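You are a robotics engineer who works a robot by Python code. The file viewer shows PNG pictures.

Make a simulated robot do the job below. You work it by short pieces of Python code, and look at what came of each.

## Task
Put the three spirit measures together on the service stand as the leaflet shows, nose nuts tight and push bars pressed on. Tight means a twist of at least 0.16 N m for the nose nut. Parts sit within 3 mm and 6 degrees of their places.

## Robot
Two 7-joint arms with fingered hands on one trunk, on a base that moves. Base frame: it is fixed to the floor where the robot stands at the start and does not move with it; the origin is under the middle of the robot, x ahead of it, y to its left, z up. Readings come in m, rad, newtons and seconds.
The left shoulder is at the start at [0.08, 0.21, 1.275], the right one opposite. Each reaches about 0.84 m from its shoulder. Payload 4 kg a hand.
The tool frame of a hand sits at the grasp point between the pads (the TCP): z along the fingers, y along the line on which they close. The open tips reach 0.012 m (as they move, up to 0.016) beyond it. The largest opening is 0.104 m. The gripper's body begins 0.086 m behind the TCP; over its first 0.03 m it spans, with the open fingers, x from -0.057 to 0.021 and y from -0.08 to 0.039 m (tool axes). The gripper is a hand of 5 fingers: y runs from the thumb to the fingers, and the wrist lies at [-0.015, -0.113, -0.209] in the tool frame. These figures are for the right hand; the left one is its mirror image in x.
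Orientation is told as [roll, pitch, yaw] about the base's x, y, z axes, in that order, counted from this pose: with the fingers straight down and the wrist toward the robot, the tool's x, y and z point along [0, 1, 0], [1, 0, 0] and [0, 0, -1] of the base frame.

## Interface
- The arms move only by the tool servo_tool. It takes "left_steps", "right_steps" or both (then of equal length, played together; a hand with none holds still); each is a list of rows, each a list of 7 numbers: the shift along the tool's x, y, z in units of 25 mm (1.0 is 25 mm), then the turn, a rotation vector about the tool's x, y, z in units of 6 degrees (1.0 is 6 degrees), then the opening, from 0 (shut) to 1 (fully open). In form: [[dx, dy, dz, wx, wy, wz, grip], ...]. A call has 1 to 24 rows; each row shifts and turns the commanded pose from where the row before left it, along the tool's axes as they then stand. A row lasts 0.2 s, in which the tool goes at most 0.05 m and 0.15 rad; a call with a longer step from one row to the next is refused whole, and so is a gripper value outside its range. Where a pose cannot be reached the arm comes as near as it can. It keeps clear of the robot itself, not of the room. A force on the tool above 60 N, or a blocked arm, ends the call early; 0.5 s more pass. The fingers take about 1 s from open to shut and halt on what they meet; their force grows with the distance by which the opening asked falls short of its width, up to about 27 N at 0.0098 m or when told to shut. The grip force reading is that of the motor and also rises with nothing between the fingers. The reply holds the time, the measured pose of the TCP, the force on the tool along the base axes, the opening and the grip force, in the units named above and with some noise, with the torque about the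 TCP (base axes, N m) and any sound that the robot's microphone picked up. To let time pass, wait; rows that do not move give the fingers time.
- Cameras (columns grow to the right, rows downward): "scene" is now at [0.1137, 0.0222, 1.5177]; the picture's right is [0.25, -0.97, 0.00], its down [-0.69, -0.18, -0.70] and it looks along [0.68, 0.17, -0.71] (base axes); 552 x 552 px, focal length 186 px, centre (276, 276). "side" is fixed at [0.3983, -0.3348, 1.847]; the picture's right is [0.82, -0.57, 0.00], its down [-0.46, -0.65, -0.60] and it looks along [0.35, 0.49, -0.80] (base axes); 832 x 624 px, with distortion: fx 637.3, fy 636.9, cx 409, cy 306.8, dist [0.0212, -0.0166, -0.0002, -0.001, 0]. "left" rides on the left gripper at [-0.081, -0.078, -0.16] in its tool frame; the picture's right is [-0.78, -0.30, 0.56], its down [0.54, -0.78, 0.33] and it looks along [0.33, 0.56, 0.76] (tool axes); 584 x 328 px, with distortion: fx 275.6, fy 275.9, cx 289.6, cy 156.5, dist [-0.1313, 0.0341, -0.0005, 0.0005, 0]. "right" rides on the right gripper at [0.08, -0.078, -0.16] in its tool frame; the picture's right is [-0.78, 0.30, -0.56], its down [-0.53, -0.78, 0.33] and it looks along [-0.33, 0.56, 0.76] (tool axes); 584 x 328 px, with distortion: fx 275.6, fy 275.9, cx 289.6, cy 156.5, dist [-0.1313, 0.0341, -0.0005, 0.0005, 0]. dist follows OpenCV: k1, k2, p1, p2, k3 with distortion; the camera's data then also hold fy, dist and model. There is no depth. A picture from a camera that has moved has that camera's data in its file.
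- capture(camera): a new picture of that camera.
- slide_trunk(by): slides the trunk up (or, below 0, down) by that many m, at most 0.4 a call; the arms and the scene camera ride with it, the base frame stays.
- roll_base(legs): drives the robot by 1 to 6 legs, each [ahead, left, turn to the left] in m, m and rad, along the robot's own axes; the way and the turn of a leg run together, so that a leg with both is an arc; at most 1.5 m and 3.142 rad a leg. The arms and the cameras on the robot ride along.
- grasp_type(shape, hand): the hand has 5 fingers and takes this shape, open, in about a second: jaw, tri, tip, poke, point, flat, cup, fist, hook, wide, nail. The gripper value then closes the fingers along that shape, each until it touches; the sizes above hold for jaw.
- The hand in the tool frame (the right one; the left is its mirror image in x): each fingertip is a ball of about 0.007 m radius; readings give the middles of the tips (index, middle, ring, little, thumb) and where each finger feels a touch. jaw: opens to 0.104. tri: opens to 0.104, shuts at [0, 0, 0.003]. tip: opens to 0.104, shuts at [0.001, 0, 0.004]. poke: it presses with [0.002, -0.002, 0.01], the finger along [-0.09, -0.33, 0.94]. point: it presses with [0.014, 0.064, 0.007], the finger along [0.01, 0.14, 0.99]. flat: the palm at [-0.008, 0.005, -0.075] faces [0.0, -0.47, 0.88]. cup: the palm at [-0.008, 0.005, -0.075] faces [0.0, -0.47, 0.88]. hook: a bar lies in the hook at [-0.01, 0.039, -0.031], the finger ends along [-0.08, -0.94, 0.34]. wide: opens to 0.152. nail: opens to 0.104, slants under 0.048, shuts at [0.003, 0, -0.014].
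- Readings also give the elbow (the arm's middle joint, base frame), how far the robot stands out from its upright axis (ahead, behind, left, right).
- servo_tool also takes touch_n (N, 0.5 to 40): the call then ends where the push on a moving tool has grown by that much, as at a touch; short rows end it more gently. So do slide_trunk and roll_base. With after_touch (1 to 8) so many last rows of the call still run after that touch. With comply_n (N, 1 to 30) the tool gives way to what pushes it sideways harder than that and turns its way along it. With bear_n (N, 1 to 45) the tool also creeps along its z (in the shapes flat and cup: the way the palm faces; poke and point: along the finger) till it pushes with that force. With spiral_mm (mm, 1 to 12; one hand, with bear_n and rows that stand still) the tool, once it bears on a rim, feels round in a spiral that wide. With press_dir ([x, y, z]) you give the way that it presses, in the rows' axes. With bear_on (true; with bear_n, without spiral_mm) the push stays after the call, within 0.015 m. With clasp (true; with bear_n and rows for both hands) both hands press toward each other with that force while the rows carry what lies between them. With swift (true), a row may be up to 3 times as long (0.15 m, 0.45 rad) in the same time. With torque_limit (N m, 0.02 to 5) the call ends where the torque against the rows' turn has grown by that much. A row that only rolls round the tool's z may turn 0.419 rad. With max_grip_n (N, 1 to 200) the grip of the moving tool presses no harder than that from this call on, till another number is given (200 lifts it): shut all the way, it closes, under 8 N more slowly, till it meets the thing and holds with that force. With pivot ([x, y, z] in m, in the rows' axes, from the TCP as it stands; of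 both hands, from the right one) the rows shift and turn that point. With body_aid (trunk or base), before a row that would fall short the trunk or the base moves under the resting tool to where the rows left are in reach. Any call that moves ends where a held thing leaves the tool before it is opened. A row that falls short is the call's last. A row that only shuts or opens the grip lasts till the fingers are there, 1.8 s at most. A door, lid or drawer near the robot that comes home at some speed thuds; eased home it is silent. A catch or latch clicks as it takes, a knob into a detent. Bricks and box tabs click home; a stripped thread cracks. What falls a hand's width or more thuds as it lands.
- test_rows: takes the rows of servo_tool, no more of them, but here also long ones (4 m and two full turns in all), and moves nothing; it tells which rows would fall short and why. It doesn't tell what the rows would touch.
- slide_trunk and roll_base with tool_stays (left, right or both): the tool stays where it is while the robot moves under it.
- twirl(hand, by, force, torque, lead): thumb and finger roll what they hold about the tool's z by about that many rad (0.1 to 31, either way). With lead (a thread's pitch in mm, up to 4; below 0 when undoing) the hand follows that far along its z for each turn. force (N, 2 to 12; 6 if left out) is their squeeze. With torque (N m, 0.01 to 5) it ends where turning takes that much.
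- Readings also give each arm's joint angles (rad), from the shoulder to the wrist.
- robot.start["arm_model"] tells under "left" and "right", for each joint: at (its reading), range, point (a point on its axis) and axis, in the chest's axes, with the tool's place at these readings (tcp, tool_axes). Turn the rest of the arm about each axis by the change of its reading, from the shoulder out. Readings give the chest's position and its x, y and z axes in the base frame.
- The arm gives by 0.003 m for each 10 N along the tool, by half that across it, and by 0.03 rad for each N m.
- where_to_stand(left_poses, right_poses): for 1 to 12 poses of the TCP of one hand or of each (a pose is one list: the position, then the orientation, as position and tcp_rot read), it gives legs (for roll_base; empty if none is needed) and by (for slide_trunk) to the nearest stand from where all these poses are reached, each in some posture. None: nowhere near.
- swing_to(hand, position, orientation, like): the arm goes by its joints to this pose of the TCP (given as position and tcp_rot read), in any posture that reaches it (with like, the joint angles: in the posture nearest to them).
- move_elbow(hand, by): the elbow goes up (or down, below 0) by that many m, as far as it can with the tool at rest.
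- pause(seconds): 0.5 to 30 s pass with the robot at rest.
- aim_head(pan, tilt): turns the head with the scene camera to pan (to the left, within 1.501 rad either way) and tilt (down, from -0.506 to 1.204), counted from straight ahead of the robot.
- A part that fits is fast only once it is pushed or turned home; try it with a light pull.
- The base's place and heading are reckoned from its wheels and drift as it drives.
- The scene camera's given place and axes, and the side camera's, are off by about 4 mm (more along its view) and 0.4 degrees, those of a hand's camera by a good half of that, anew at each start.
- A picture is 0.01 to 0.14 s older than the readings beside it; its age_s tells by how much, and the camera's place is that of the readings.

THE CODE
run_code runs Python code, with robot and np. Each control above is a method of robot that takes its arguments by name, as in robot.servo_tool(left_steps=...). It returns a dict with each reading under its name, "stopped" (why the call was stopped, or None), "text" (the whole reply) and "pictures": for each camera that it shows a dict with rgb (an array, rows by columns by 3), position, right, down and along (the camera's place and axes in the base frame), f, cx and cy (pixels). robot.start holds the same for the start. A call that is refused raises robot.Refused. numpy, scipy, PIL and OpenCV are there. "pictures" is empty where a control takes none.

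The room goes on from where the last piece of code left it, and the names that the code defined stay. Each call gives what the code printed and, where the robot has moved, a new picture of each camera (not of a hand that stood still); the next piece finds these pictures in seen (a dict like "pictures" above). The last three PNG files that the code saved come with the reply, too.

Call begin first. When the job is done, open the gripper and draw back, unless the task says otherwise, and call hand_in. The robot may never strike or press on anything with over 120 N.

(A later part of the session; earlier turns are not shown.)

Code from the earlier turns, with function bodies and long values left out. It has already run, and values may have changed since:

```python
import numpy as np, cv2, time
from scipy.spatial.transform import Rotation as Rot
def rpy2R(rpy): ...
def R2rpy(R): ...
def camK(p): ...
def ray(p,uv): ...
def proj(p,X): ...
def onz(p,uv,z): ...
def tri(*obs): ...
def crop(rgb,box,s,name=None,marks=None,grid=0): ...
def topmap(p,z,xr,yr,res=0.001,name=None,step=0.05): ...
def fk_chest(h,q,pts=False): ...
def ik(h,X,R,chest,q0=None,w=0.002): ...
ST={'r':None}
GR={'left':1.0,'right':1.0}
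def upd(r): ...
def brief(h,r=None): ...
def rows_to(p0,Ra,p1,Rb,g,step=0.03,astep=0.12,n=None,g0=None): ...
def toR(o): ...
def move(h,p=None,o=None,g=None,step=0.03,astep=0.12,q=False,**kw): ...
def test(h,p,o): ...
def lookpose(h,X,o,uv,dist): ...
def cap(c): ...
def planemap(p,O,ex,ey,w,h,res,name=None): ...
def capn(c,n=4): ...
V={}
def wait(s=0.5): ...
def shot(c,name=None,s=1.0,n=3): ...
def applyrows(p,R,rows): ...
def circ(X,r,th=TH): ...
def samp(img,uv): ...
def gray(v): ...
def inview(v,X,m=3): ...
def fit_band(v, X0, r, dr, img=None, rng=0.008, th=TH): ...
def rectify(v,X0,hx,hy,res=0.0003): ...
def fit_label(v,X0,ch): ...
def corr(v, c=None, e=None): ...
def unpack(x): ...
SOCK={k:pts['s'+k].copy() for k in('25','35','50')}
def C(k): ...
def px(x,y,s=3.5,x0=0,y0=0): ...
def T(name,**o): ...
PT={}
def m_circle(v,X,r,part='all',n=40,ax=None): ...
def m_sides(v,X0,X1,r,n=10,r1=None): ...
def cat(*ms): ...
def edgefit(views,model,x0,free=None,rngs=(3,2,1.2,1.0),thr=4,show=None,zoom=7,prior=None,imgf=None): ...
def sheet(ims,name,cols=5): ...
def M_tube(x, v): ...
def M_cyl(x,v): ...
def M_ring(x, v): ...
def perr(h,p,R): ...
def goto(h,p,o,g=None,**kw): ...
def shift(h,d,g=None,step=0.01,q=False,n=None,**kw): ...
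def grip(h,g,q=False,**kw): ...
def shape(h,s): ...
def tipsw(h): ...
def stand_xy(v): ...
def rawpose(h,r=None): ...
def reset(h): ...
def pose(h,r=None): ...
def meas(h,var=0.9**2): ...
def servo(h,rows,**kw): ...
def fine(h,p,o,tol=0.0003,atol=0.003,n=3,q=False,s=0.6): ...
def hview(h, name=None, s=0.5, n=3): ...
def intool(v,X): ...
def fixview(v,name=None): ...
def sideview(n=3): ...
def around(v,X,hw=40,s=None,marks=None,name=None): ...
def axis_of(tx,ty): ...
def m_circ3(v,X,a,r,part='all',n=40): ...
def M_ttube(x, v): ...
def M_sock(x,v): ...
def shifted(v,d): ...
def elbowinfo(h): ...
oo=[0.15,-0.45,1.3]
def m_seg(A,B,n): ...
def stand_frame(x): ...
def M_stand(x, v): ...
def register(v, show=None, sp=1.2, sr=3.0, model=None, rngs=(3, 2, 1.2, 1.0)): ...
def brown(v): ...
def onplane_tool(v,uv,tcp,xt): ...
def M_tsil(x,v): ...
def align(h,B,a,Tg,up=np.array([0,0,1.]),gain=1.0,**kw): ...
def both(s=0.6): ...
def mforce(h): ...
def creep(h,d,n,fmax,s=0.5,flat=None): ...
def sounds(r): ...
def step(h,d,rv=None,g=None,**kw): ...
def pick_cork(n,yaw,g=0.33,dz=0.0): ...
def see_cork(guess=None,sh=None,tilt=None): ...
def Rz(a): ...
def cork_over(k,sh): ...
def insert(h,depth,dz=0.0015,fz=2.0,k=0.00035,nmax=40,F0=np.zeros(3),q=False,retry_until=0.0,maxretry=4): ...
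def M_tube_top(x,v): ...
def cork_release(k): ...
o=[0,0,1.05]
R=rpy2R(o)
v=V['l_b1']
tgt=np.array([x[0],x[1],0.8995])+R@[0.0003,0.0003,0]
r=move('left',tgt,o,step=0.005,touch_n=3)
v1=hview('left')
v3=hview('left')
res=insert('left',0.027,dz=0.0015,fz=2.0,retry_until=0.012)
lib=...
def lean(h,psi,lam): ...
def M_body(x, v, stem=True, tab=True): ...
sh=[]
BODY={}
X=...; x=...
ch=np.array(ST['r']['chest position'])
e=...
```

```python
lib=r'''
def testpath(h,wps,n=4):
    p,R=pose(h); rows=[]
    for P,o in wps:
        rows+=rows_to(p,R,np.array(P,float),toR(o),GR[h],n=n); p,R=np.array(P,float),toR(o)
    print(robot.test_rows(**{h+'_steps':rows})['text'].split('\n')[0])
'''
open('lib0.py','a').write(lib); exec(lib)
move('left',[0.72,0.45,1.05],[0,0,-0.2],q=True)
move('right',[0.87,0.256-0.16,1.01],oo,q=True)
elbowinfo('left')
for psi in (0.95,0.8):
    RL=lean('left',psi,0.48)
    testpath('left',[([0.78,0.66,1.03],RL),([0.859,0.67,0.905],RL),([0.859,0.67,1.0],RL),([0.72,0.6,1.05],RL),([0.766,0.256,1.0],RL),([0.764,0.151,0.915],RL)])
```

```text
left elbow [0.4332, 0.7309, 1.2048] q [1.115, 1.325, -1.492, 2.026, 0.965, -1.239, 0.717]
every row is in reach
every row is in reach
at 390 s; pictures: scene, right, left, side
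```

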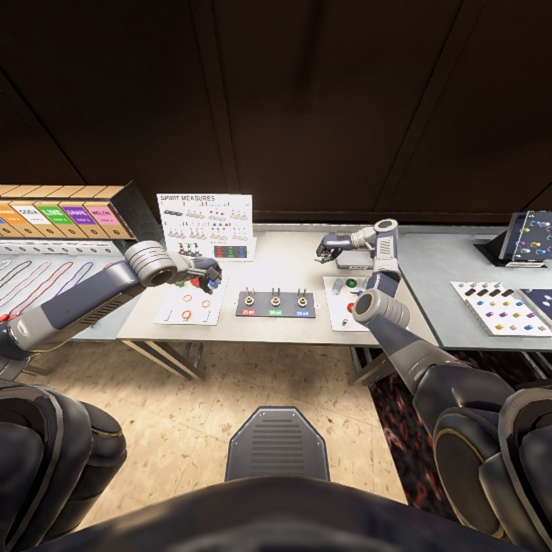

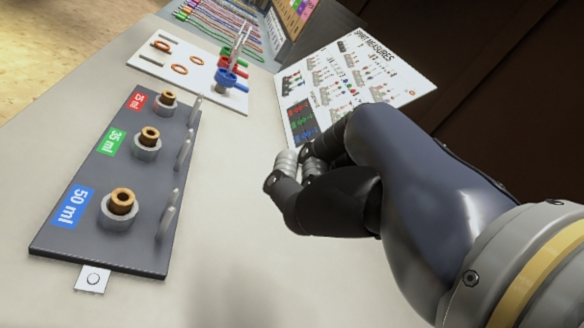

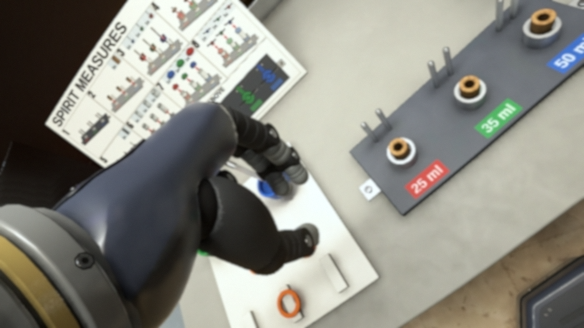

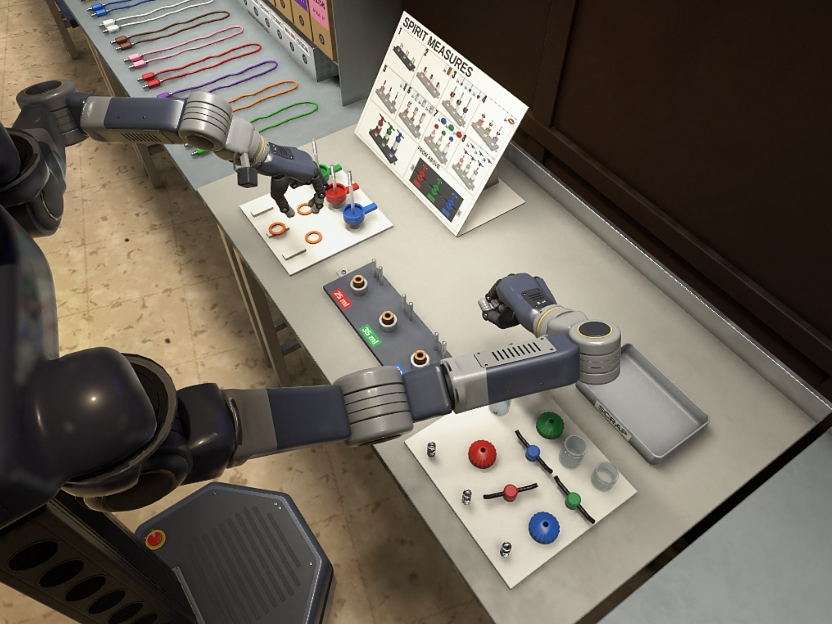

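```python
RL=lean('left',0.92,0.48)
move('left',[0.76,0.66,1.05],RL,g=0.56,q=True); elbowinfo('left')
Xb=BODY['g']; Gt=np.array([0,0,0.0036])
cup=np.array([Xb[0],Xb[1],0.903]); tg=cup-RL@Gt
move('left',tg+[0,0,0.135],RL,q=True)
r=move('left',tg+[0,0,0.04],RL,step=0.008,touch_n=2.5); elbowinfo('left')
fine('left',tg+[0,0,0.04],RL)
v=hview('left'); sh=[]
x,e=edgefit([v],M_body,Xb,free=[0,1],show=sh); print((x-Xb)[:2]*1000,e)
sh.append(crop(sideview(),(250,100,370,220),4))
sheet(sh,'a.png')
```

```text
left elbow [0.3296, 0.7198, 1.131] q [1.473, 1.07, -1.354, 1.845, 0.679, -1.239, 1.325]
left t 399.6 p [0.859, 0.6699, 0.9458] rot [-0.484, 0.004, 0.918] F [-0.1, -0.8, 0.7] T [-0.06, -0.01, 0.0] w 0.0576 gf 0.1 stop None
    left joints allow a turn about the tool's z of: [0.524, -1.745]
left elbow [0.4027, 0.6944, 1.1078] q [1.166, 0.981, -1.377, 1.335, 0.545, -0.909, 1.319]
fine left 2 err mm [-0.03 -0.01  0.02] mrad [0. 0. 0.] raw [-1.1 -0.4  0.8] F [-0.9, -0.8, 0.4]
[ 1.0554 -1.8499] 0.42
at 402 s; pictures: scene, left, side, a.png
```

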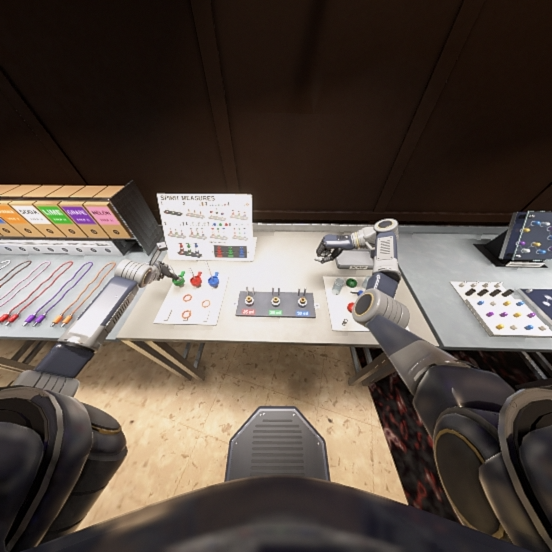

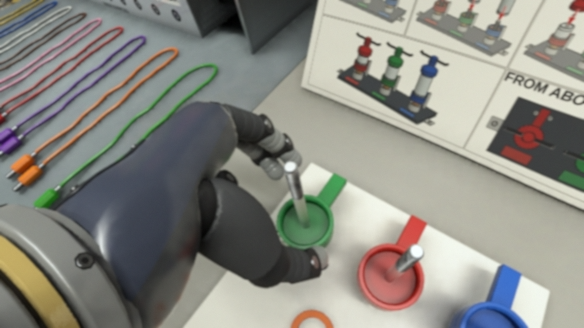

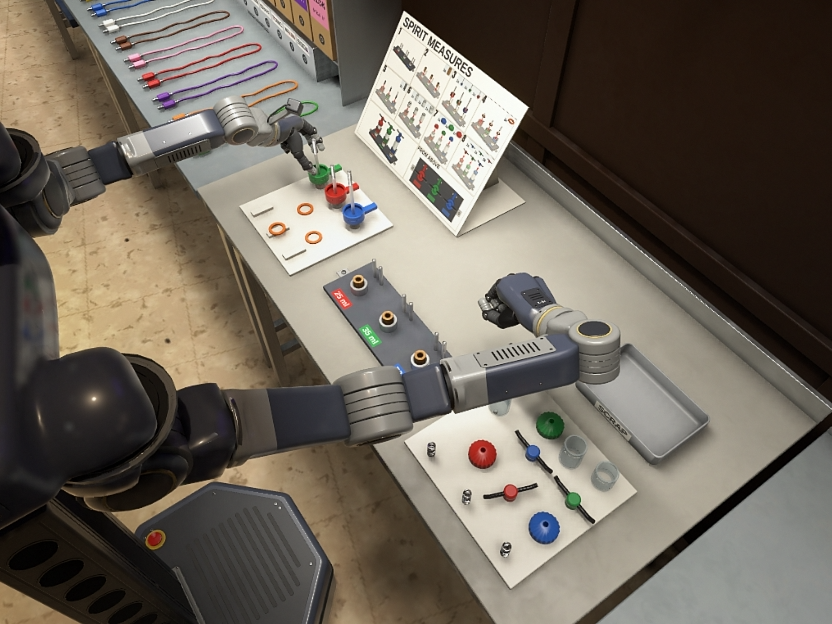

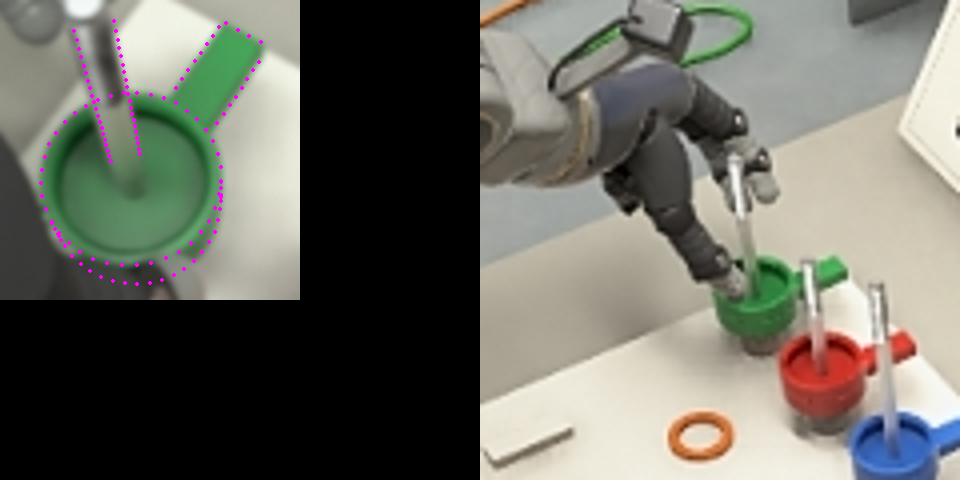

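```python
tg2=tg+np.r_[(x-Xb)[:2]*0.7,0]
r=move('left',tg2,RL,step=0.005,touch_n=2.5)
assert not r['stopped']
v1=hview('left')
grip('left',0.0,max_grip_n=10)
v2=hview('left')
for i in range(4):
    r=shift('left',[0,0,0.004],step=0.002,q=True); wait(0.5); print(mforce('left'),ST['r']['left_grip_width'])
v3=hview('left')
sheet([crop(v,(220,90,400,270),2.5) for v in(v1,v2,v3)]+[crop(sideview(),(270,110,370,210),4.5)],'a.png')
```

```text
left t 404.0 p [0.8584, 0.6704, 0.9069] rot [-0.481, 0.001, 0.919] F [-0.2, -0.6, 0.0] T [-0.02, -0.02, 0.04] w 0.0576 gf 0.1 stop None
    left joints allow a turn about the tool's z of: [0.524, -1.745]
left t 406.0 p [0.8585, 0.6701, 0.907] rot [-0.481, 0.001, 0.919] F [0.8, 0.3, 0.1] T [-0.03, 0.02, 0.0] w 0.039 gf 10.3 stop None
    left joints allow a turn about the tool's z of: [0.524, -1.745] | left_mean force: [0.15, -0.12, 0.11] | left_touch: [[-0.0081, 0.0209, 0.004], [0.0087, 0.0216, 0.0044], -, -, [0.0, -0.0228, 0.003]]
   tips [[-8.8, 25.9, 4.0], [8.0, 27.1, 3.8], [25.4, -7.0, -59.8], [35.1, -8.4, -66.0], [-0.2, -28.4, 3.3]]
[ 0.15  0.6  -0.39] 0.0377
[ 0.24 -0.25 -0.85] 0.0377
[ 0.54 -0.21 -0.42] 0.0377
[ 0.19  0.24 -0.83] 0.0376
at 412 s; pictures: scene, left, side, a.png
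```

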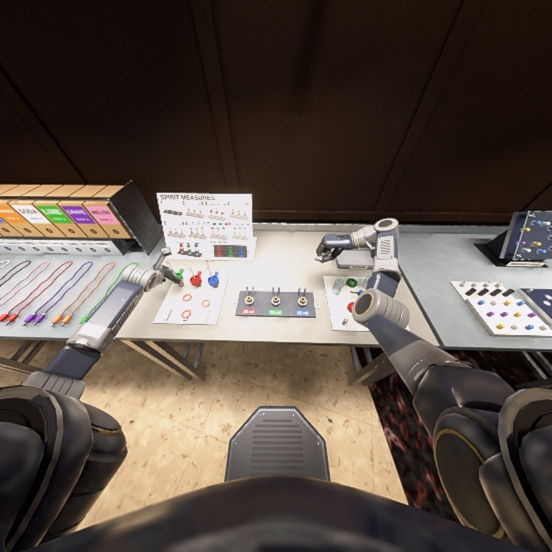

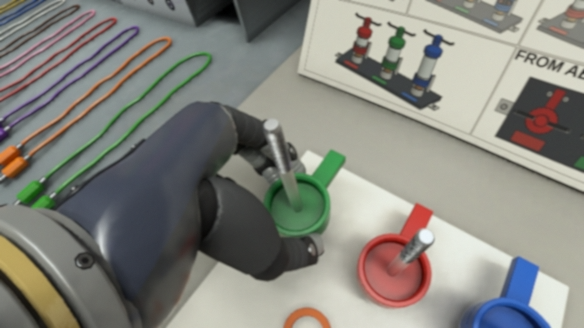

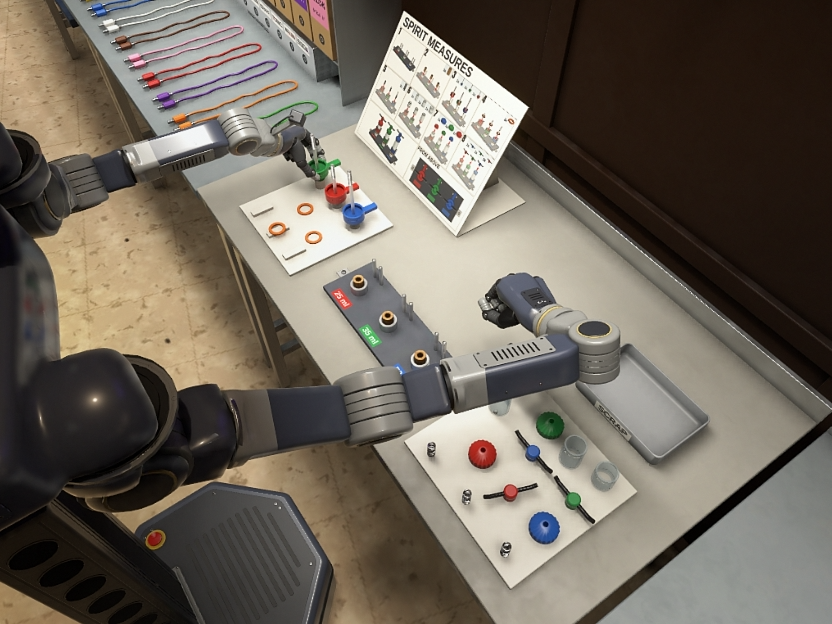

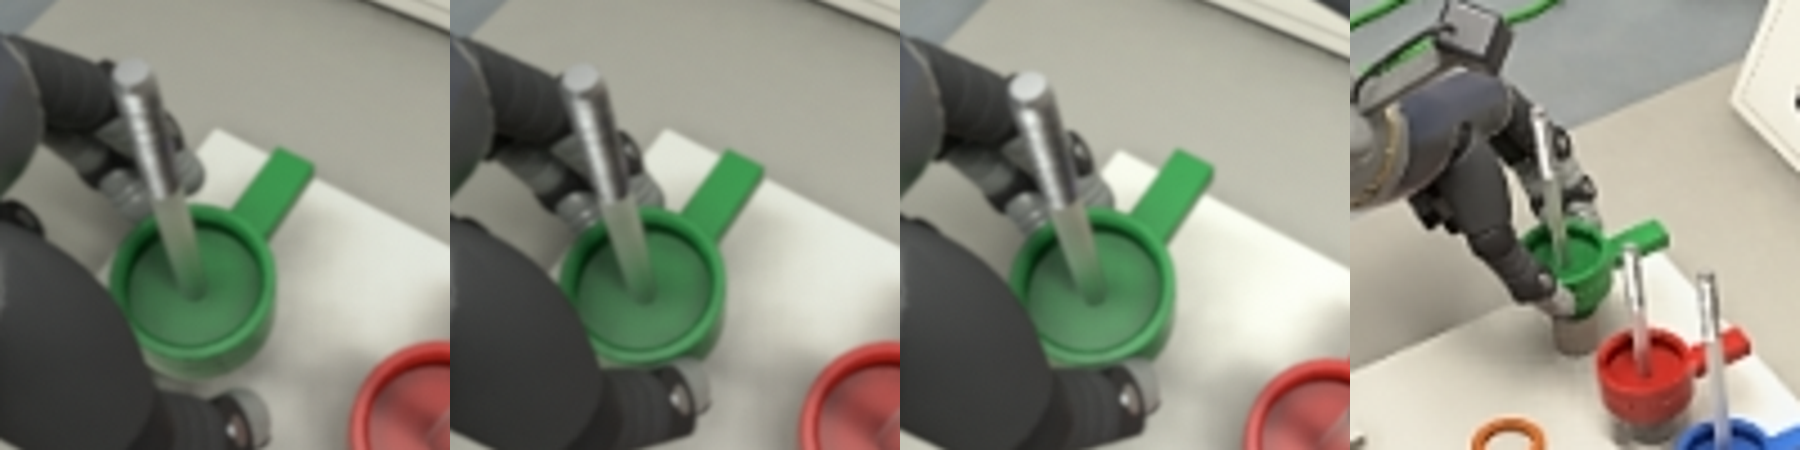

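```python
shift('left',[0,0,0.02],step=0.003,q=True); wait(0.5); print(mforce('left'))
shift('left',[0,0,0.03],step=0.008,q=True)
move('left',[0.76,0.67,1.02],RL,q=True,step=0.02)
S=SOCK['35']
r=move('left',[S[0],S[1],1.01],RL,step=0.02); elbowinfo('left')
wl,wr=both()
print(wl['reg'],wr['reg'])
sheet([around(wr,[S[0],S[1],1.01],50),around(wl,[S[0],S[1],1.01],90)],'a.png')
```

```text
[-0.04 -0.22 -0.12]
left t 422.2 p [0.7663, 0.2556, 1.008] rot [-0.479, -0.001, 0.919] F [0.3, 0.0, -0.1] T [0.01, 0.02, -0.03] w 0.038 gf 9.9 stop None
    left joints allow a turn about the tool's z of: [5.236, -0.873] | left_touch: [[-0.0089, 0.0211, 0.0036], [0.0089, 0.0225, 0.0042], -, -, [-0.0004, -0.0224, 0.0041]]
left elbow [0.5595, 0.5145, 1.0959] q [0.155, 0.944, -1.312, 1.679, 0.127, -1.868, 2.189]
(array([-1. ,  1.1, -0.1,  4.2, -0.2,  6.4]), 0.17) (array([ 0.5, -2.2, -0.8,  2.1, -0.4,  1.6]), 0.36)
at 423 s; pictures: scene, left, side, a.png
```

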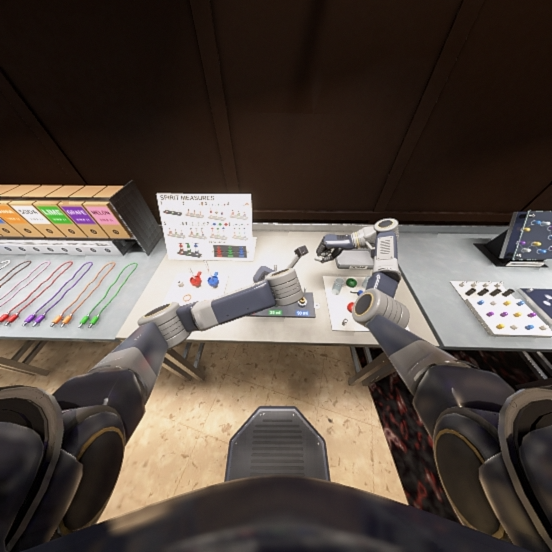

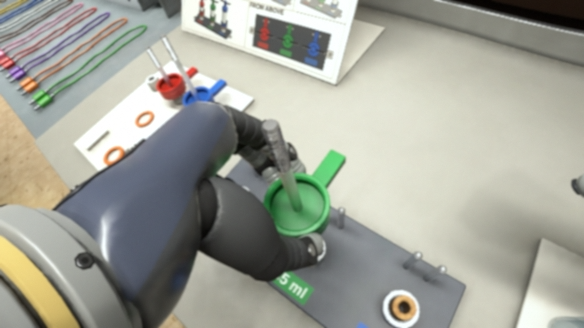

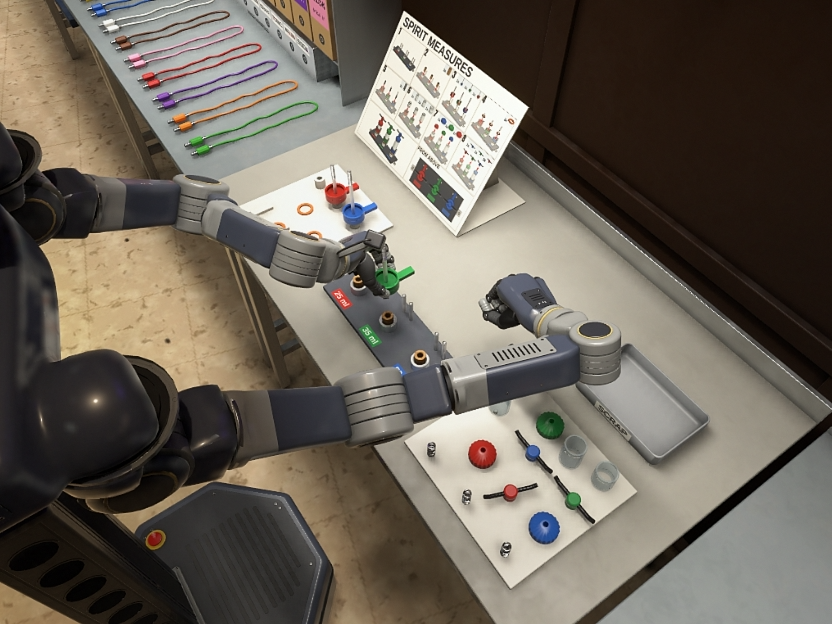

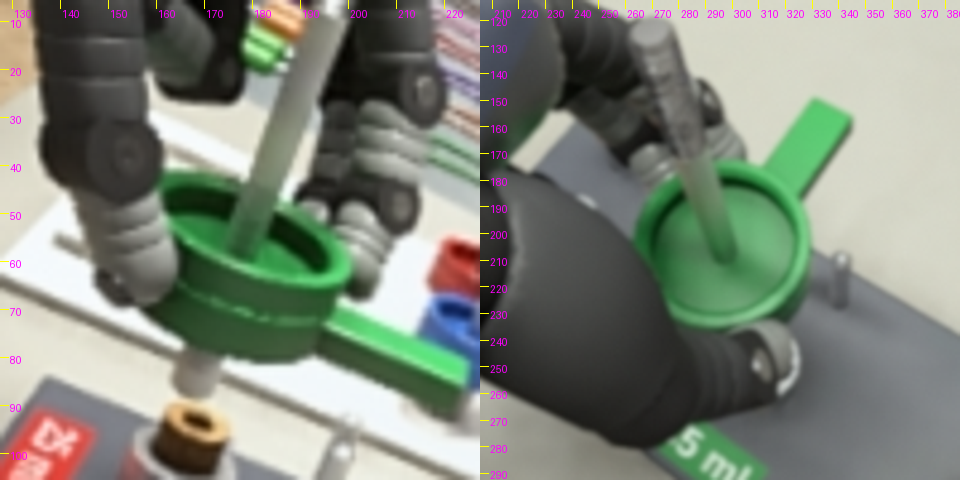

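```python
lib=r'''
def M_body2(x,v):
    c=np.array(x[:3]);a=axis_of(x[3]*10,x[4]*10)
    return cat(M_body(x,v),m_circ3(v,c+a*x[6],a,0.0036,'back',n=16))
def M_spig(x,v):
    c=np.array(x[:3]);a=axis_of(x[3]*10,x[4]*10); b=c-a*(0.019+x[5])
    return cat(m_circ3(v,b,a,x[6],'front',n=20),m_sides(v,b,b+a*0.007,x[6],n=5))
STL={'g':0.085,'r':0.069,'b':0.108}
def see_body(n,prev=None,sh=None,free=[0,1,2,3,4,5],rngs=(5,3,2,1.2,1)):
    wl,wr=both(); p,R=pose('left')
    if prev is None: c=p+R@[0,0,0.0036]+[0,0,0.009]; t=[0,0,-0.0022]
    else: c=prev[:3]; t=prev[3:6]
    x,e=edgefit([wl,wr],M_body2,[*c,*t,STL[n],0.0545,0.0065,0.0107,0.008],free=free,show=sh,rngs=rngs)
    print('body',x[:3],'tilt/yaw deg',np.degrees(x[3:6]*10).round(1),e,'reg',wl['reg'],wr['reg'])
    return x,wl,wr
def align_body(x,Tg,yaw=-0.022):
    p,R=pose('left'); a=axis_of(x[3]*10,x[4]*10)
    Rc=Rz(yaw-x[5]*10)@Rot.from_rotvec(np.cross(a,[0,0,1.])).as_matrix()
    return move('left',np.array(Tg)+Rc@(p-x[:3]),Rc@R,q=True,step=0.01)
'''
open('lib0.py','a').write(lib); exec(lib)
sh=[]
x,wl,wr=see_body('g',sh=sh)
y,e=edgefit([wr],M_spig,[*x[:5],0.021,0.0046],free=[5,6],show=sh); print('spigot',y[5:],e)
CT={'50':np.array([0.7637,0.1511,0.905]),'35':np.array([0.7658,0.2564,0.905]),'25':np.array([0.7681,0.3614,0.905])}
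Tg=CT['35']+[0,0,0.019+y[5]+0.008]
align_body(x,Tg)
x,wl,wr=see_body('g',np.r_[Tg,0,0,-0.0022],sh=sh); print((x[:3]-Tg)*1000)
sheet(sh,'a.png'); around(wr,CT['35']+[0,0,0.02],45,s=8,name='b.png')
```

```text
body [0.7657 0.2553 1.0135] tilt/yaw deg [-0.9 -0.7 -1.2] 0.38 reg (array([-1. ,  1.1, -0. ,  4.8, -0.3,  6.5]), 0.18) (array([ 0.6, -2.1, -0.8,  2.2, -0.3,  1.7]), 0.36)
spigot [0.0222 0.0045] 0.24
body [0.7663 0.2568 0.9571] tilt/yaw deg [-0.7 -0.6 -1.6] 0.37 reg (array([-0.4,  1. ,  1.5,  3.6, -0.4,  3. ]), 0.17) (array([ 0.4, -2.7, -1.4,  9.8, -1.5,  3. ]), 0.4)
[0.4882 0.4251 2.8995]
at 426 s; pictures: scene, left, side, a.png, b.png
```

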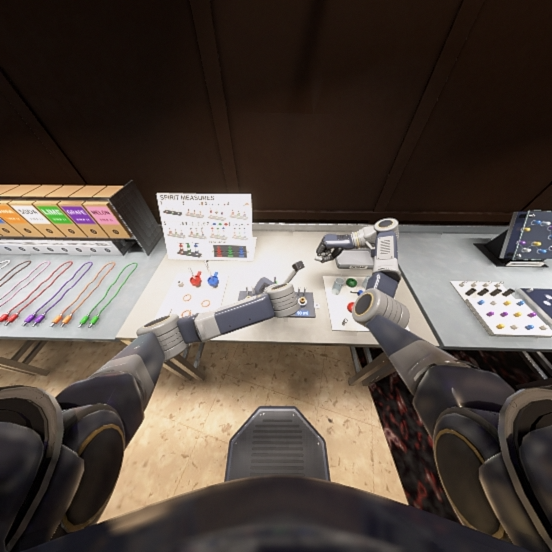

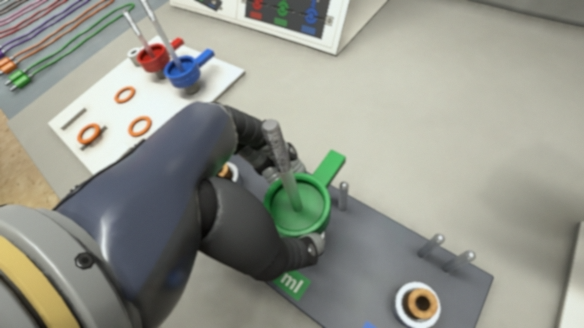

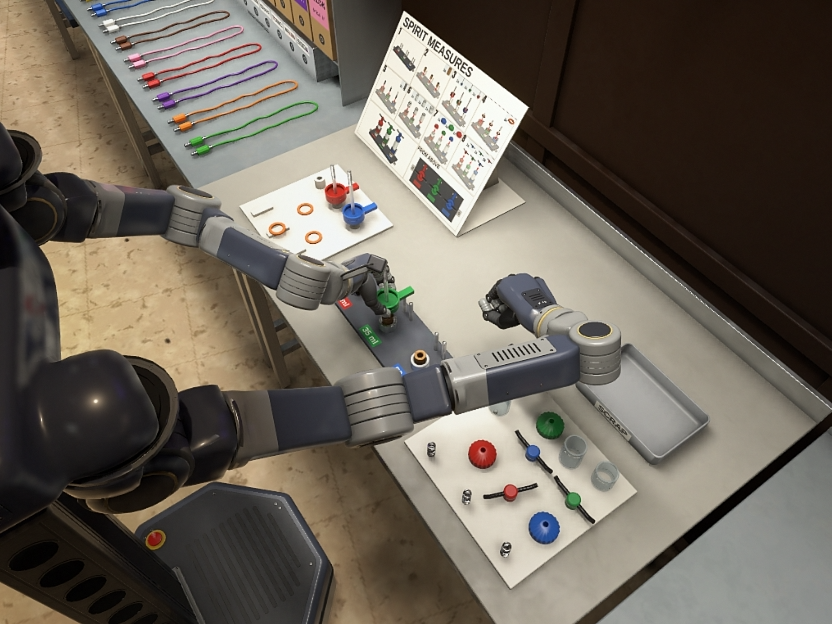

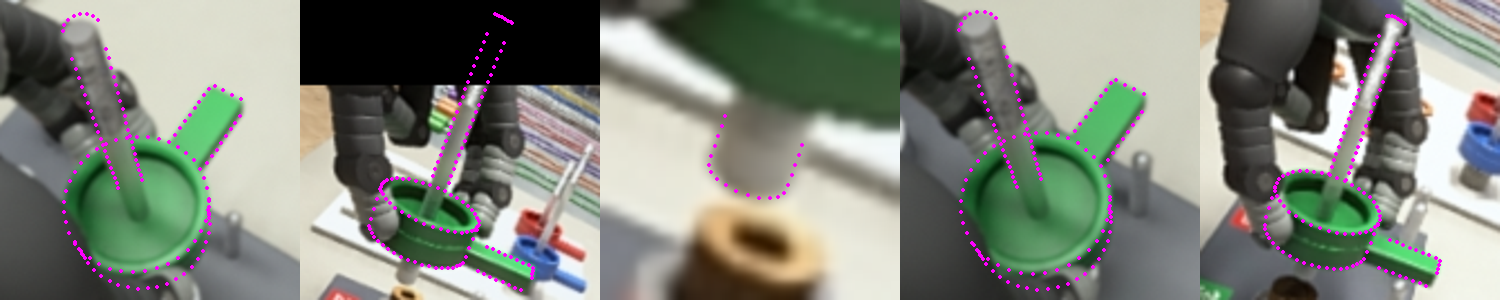

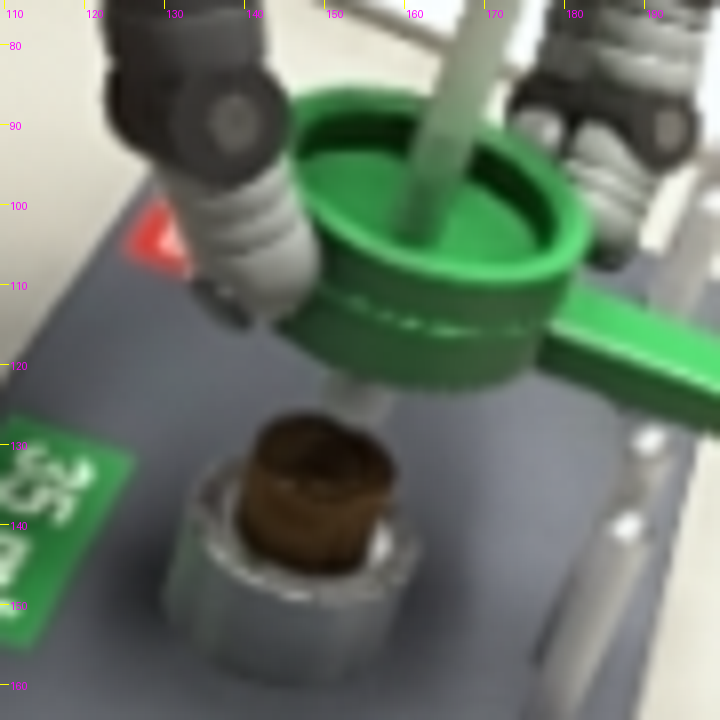

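```python
Tg=CT['35']+[0,0,0.0412+0.004]
for i in range(2):
    align_body(x,Tg)
    x,wl,wr=see_body('g',np.r_[Tg,0,0,-0.0022]); tip=x[:3]-axis_of(x[3]*10,x[4]*10)*0.0412; print('tip',(tip-CT['35'])*1000)
shift('left',np.r_[(CT['35']-tip)[:2],0],q=True)
res=insert('left',0.029,dz=0.0015,fz=1.8,retry_until=0.012,F0=np.array([0,0,-0.4])); print(res)
sh=[];x,wl,wr=see_body('g',np.r_[Tg-[0,0,res[1]],0,0,-0.0022],sh=sh)
sheet(sh+[around(wr,CT['35']+[0,0,0.01],45)],'a.png')
```

```text
body [0.7654 0.2563 0.9486] tilt/yaw deg [ 0.2  0.3 -1. ] 0.4 reg (array([-0.4,  0.8,  0. ,  0.6,  0.4,  6.8]), 0.23) (array([ 0.6, -1.8, -0.2,  0.9, -1.5,  5.4]), 0.37)
tip [-0.5094 -0.3288  2.4098]
body [0.7662 0.2566 0.9503] tilt/yaw deg [-0.1  0.  -1.4] 0.38 reg (array([-0.1,  0.6,  0.2,  1.2,  0.5,  3.1]), 0.17) (array([ 0.5, -2. , -0.4,  2.6, -1.6,  4.2]), 0.34)
tip [0.4887 0.1653 4.0954]
0 done 0.0 z 0.9444 F [ 0.3  0.6 -0.4]
1 done 1.5 z 0.9437 F [ 0.2 -0.4 -0.1]
2 done 3.0 z 0.9426 F [ 0.   0.3 -0. ]
3 done 4.5 z 0.9404 F [-0.3 -0.4 -0.1]
4 done 6.0 z 0.9388 F [ 0.2  0.4 -0.1]
5 done 7.5 z 0.9366 F [-0.  -0.4  0.2]
6 done 9.0 z 0.9361 F [ 0.2  0.  -0. ]
7 done 10.5 z 0.9348 F [-0.3 -0.2  0.1]
8 done 12.0 z 0.9331 F [-0.2  0.  -0.2]
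9 done 13.5 z 0.9319 F [-0.1 -0.2  0.2]
10 done 15.0 z 0.9300 F [ 0.2 -0.5  0. ]
11 done 16.5 z 0.9292 F [-0.  -0.  -0.1]
12 done 18.0 z 0.9268 F [-0.3 -0.2 -0.3]
13 done 19.5 z 0.9256 F [ 0.2  0.1 -0.3]
14 done 21.0 z 0.9231 F [-0.3 -0.2 -0.2]
15 done 22.5 z 0.9231 F [ 0.   0.1 -0.3]
16 done 24.0 z 0.9220 F [ 0.  -0.   0.7]
17 done 25.5 z 0.9216 F [ 0.  -0.   3.2]
('force', 0.025500000000000005)
body [0.7664 0.257  0.9257] tilt/yaw deg [ 0.4  0.5 -1.2] 0.41 reg (array([-1.1,  0.8,  0.8, -0.9, -3.3,  4.6]), 0.21) (array([ 0.3, -2. , -0.7,  1.7, -0.9,  2.3]), 0.35)
at 447 s; pictures: scene, left, side, a.png
```

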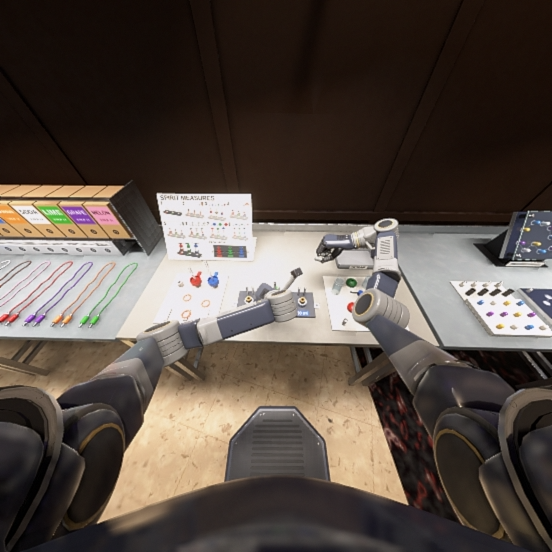

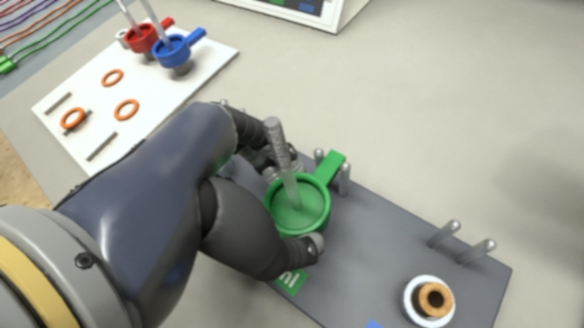

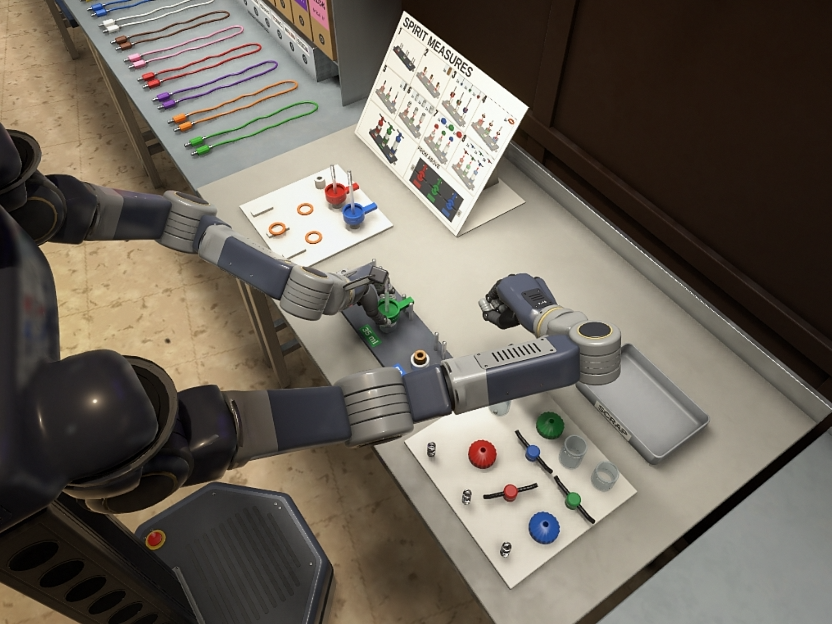

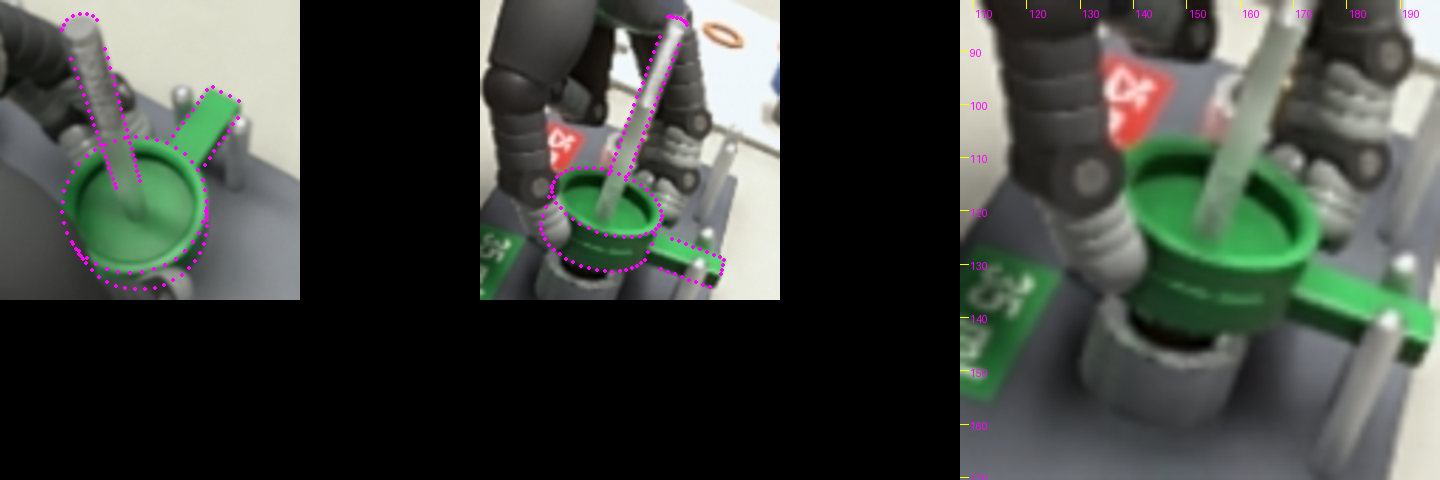

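```python
creep('left',[0,0,-0.001],3,6.5)
x,wl,wr=see_body('g',x)
step('left',[0,0,0.0035]); wait(0.5); print(mforce('left'))
grip('left',0.54)
r=shift('left',[0,0,0.11],step=0.008,touch_n=3)
sh=[];x,wl,wr=see_body('g',x,sh=sh); BODY['g2']=x
sheet(sh,'a.png')
```

```text
0 raw [0.7662 0.2576 0.9205] F [0.27 0.04 4.84] T [0.03, -0.06, -0.04] w 0.0385 [] 
1 raw [0.7663 0.2579 0.9204] F [-0.21 -0.68  5.47] T [0.03, -0.04, -0.03] w 0.0386 [] 
2 raw [0.7661 0.2578 0.9193] F [0.42 0.36 7.24] T [0.05, -0.07, -0.01] w 0.0387 [] 
body [0.7663 0.257  0.926 ] tilt/yaw deg [ 0.8  0.  -1.6] 0.43 reg (array([-0.9,  1. ,  2.5, -0. , -6.9,  5.6]), 0.22) (array([-0.2, -1.9, -0.5,  1.5, -2.3,  1.7]), 0.34)
[0.33 0.11 1.37]
left t 452.6 p [0.766, 0.2568, 0.9195] rot [-0.469, 0.027, 0.923] F [-0.5, -0.7, -0.3] T [-0.01, 0.0, 0.0] w 0.056 gf 0.0 stop None
    left joints allow a turn about the tool's z of: [6.283, -1.396] | left_mean force: [-0.02, 0.33, 0.47]
   tips [[-8.8, 35.2, 4.2], [9.4, 35.3, 4.5], [25.3, -8.3, -57.0], [36.4, -8.4, -62.5], [0.2, -36.3, 3.2]]
left t 457.3 p [0.7669, 0.2554, 1.0312] rot [-0.468, 0.028, 0.925] F [-0.3, 0.3, -0.5] T [0.01, -0.01, -0.01] w 0.056 gf 0.0 stop None
    left joints allow a turn about the tool's z of: [4.712, -0.873]
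body [0.7662 0.2566 0.926 ] tilt/yaw deg [-0.1 -0.9 -2.3] 0.32 reg (array([-0.6, -0.1, -0.5,  4.3,  0.5,  3.2]), 0.2) (array([ 0.4, -2.1, -1. ,  2.1, -0.6,  1.8]), 0.35)
at 458 s; pictures: scene, left, side, a.png
```

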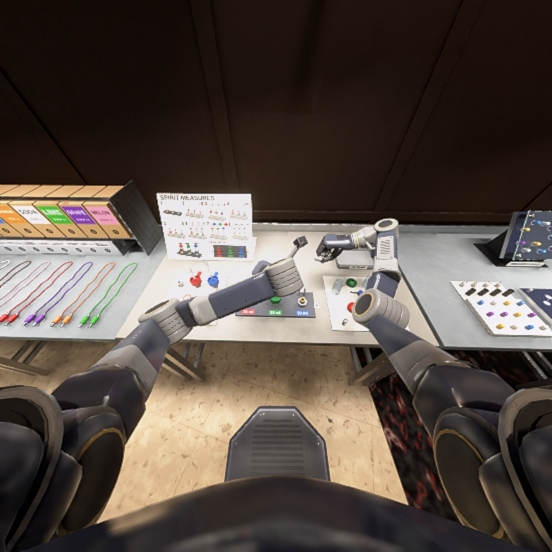

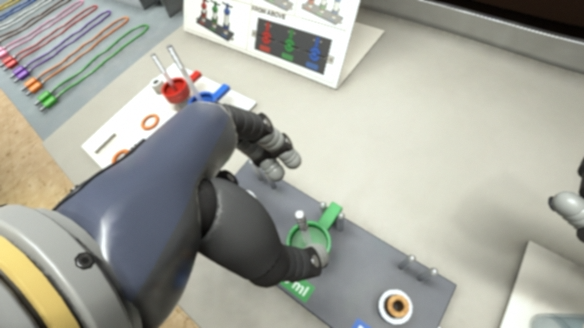

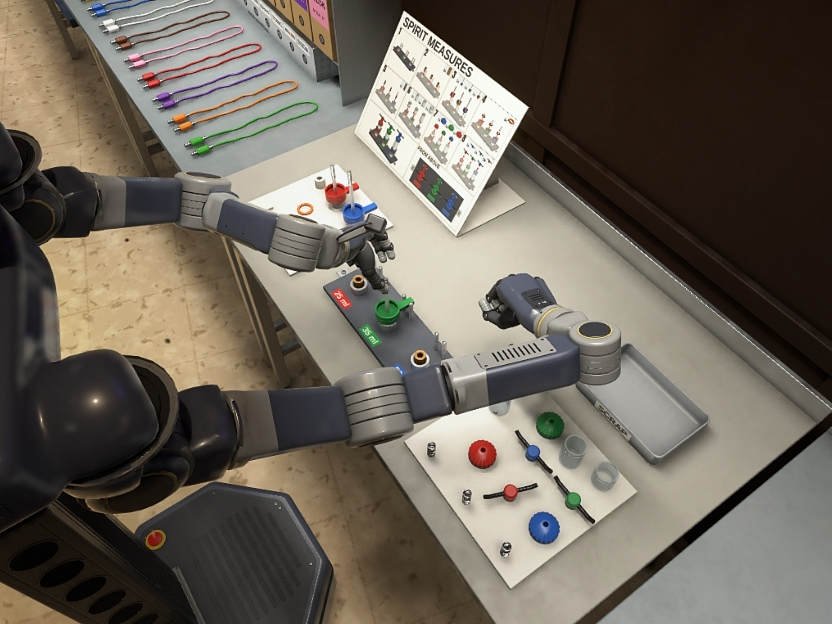

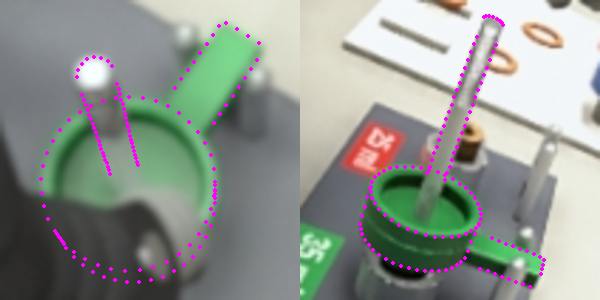

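```python
lib=r'''
def pick_body(n):
    Xb=BODY[n]; cup=np.array([Xb[0],Xb[1],0.903]); tg=cup-RL@np.array([0,0,0.0036])
    move('left',[0.77,Xb[1],1.06],RL,g=0.56,q=True)
    move('left',np.r_[tg[:2],1.05],RL,q=True)
    r=move('left',tg+[0,0,0.04],RL,step=0.008,touch_n=2.5,q=True); assert not r['stopped'],r['stopped']
    fine('left',tg+[0,0,0.04],RL)
    v=hview('left'); sh=[]
    x,e=edgefit([v],M_body,Xb,free=[0,1],show=sh,rngs=(5,3,2,1.2,1)); print((x-Xb)[:2]*1000,e); assert np.linalg.norm((x-Xb)[:2])<0.005
    r=move('left',tg+np.r_[(x-Xb)[:2]*0.7,0],RL,step=0.005,touch_n=2.5,q=True); assert not r['stopped'],r['stopped']
    v1=hview('left')
    grip('left',0.0,max_grip_n=10)
    for i in range(3):
        r=shift('left',[0,0,0.01],step=0.002,q=True); wait(0.5); F=mforce('left'); print(F,ST['r']['left_grip_width']); assert np.linalg.norm(F)<3
    shift('left',[0,0,0.03],step=0.008,q=True)
    v3=hview('left')
    return sh+[crop(v,(220,70,420,270),1.5) for v in(v1,v3)]
def place_body(n,k,sh):
    S=CT[k]
    x,wl,wr=see_body(n,sh=sh)
    Tg=S+[0,0,0.0422+0.004]
    align_body(x,Tg+[0,0,0.005])
    x,wl,wr=see_body(n,np.r_[Tg+[0,0,0.005],0,0,-0.0022])
    for i in range(2):
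        align_body(x,Tg)
        x,wl,wr=see_body(n,np.r_[Tg,0,0,-0.0022],sh=sh if i else None); tip=x[:3]-axis_of(x[3]*10,x[4]*10)*0.0422; print('tip',(tip-S)*1000)
    assert np.linalg.norm((S-tip)[:2])<0.002
    shift('left',np.r_[(S-tip)[:2]*0.8,0],q=True)
    res=insert('left',0.030,dz=0.0015,fz=1.8,retry_until=0.012,F0=np.array([0,0,-0.4])); print(res)
    x,wl,wr=see_body(n,np.r_[S[:2],0.926,0,0,-0.0022],sh=sh)
    return x
'''
open('lib0.py','a').write(lib); exec(lib)
move('left',[0.76,0.30,1.07],RL,q=True)
sh=pick_body('r'); sheet(sh,'a.png')
```

```text
fine left 2 err mm [0.08 0.29 0.06] mrad [-0.5  0.4 -0.4] raw [0.4 1.5 0.3] F [-0.8, -0.2, -0.7]
[ 1.2773 -1.9885] 0.38
left t 474.3 p [0.8588, 0.5959, 0.9059] rot [-0.48, -0.003, 0.922] F [0.5, -0.5, -0.1] T [0.0, 0.03, -0.01] w 0.0389 gf 9.9 stop None
    left joints allow a turn about the tool's z of: [2.443, -2.094] | left_mean force: [-0.03, -0.1, 0.04] | left_touch: [[-0.0073, 0.0215, 0.0032], [0.0078, 0.0221, 0.0043], -, -, [-0.0011, -0.0227, 0.0035]]
   tips [[-7.8, 26.8, 4.8], [8.5, 26.3, 4.1], [25.3, -7.0, -59.4], [36.5, -7.7, -66.1], [-0.5, -27.7, 2.4]]
[-0.39  0.26 -0.41] 0.0381
[-0.08 -0.07 -0.59] 0.0381
[ 0.06 -0.03 -0.83] 0.0381
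at 482 s; pictures: scene, left, side, a.png
```

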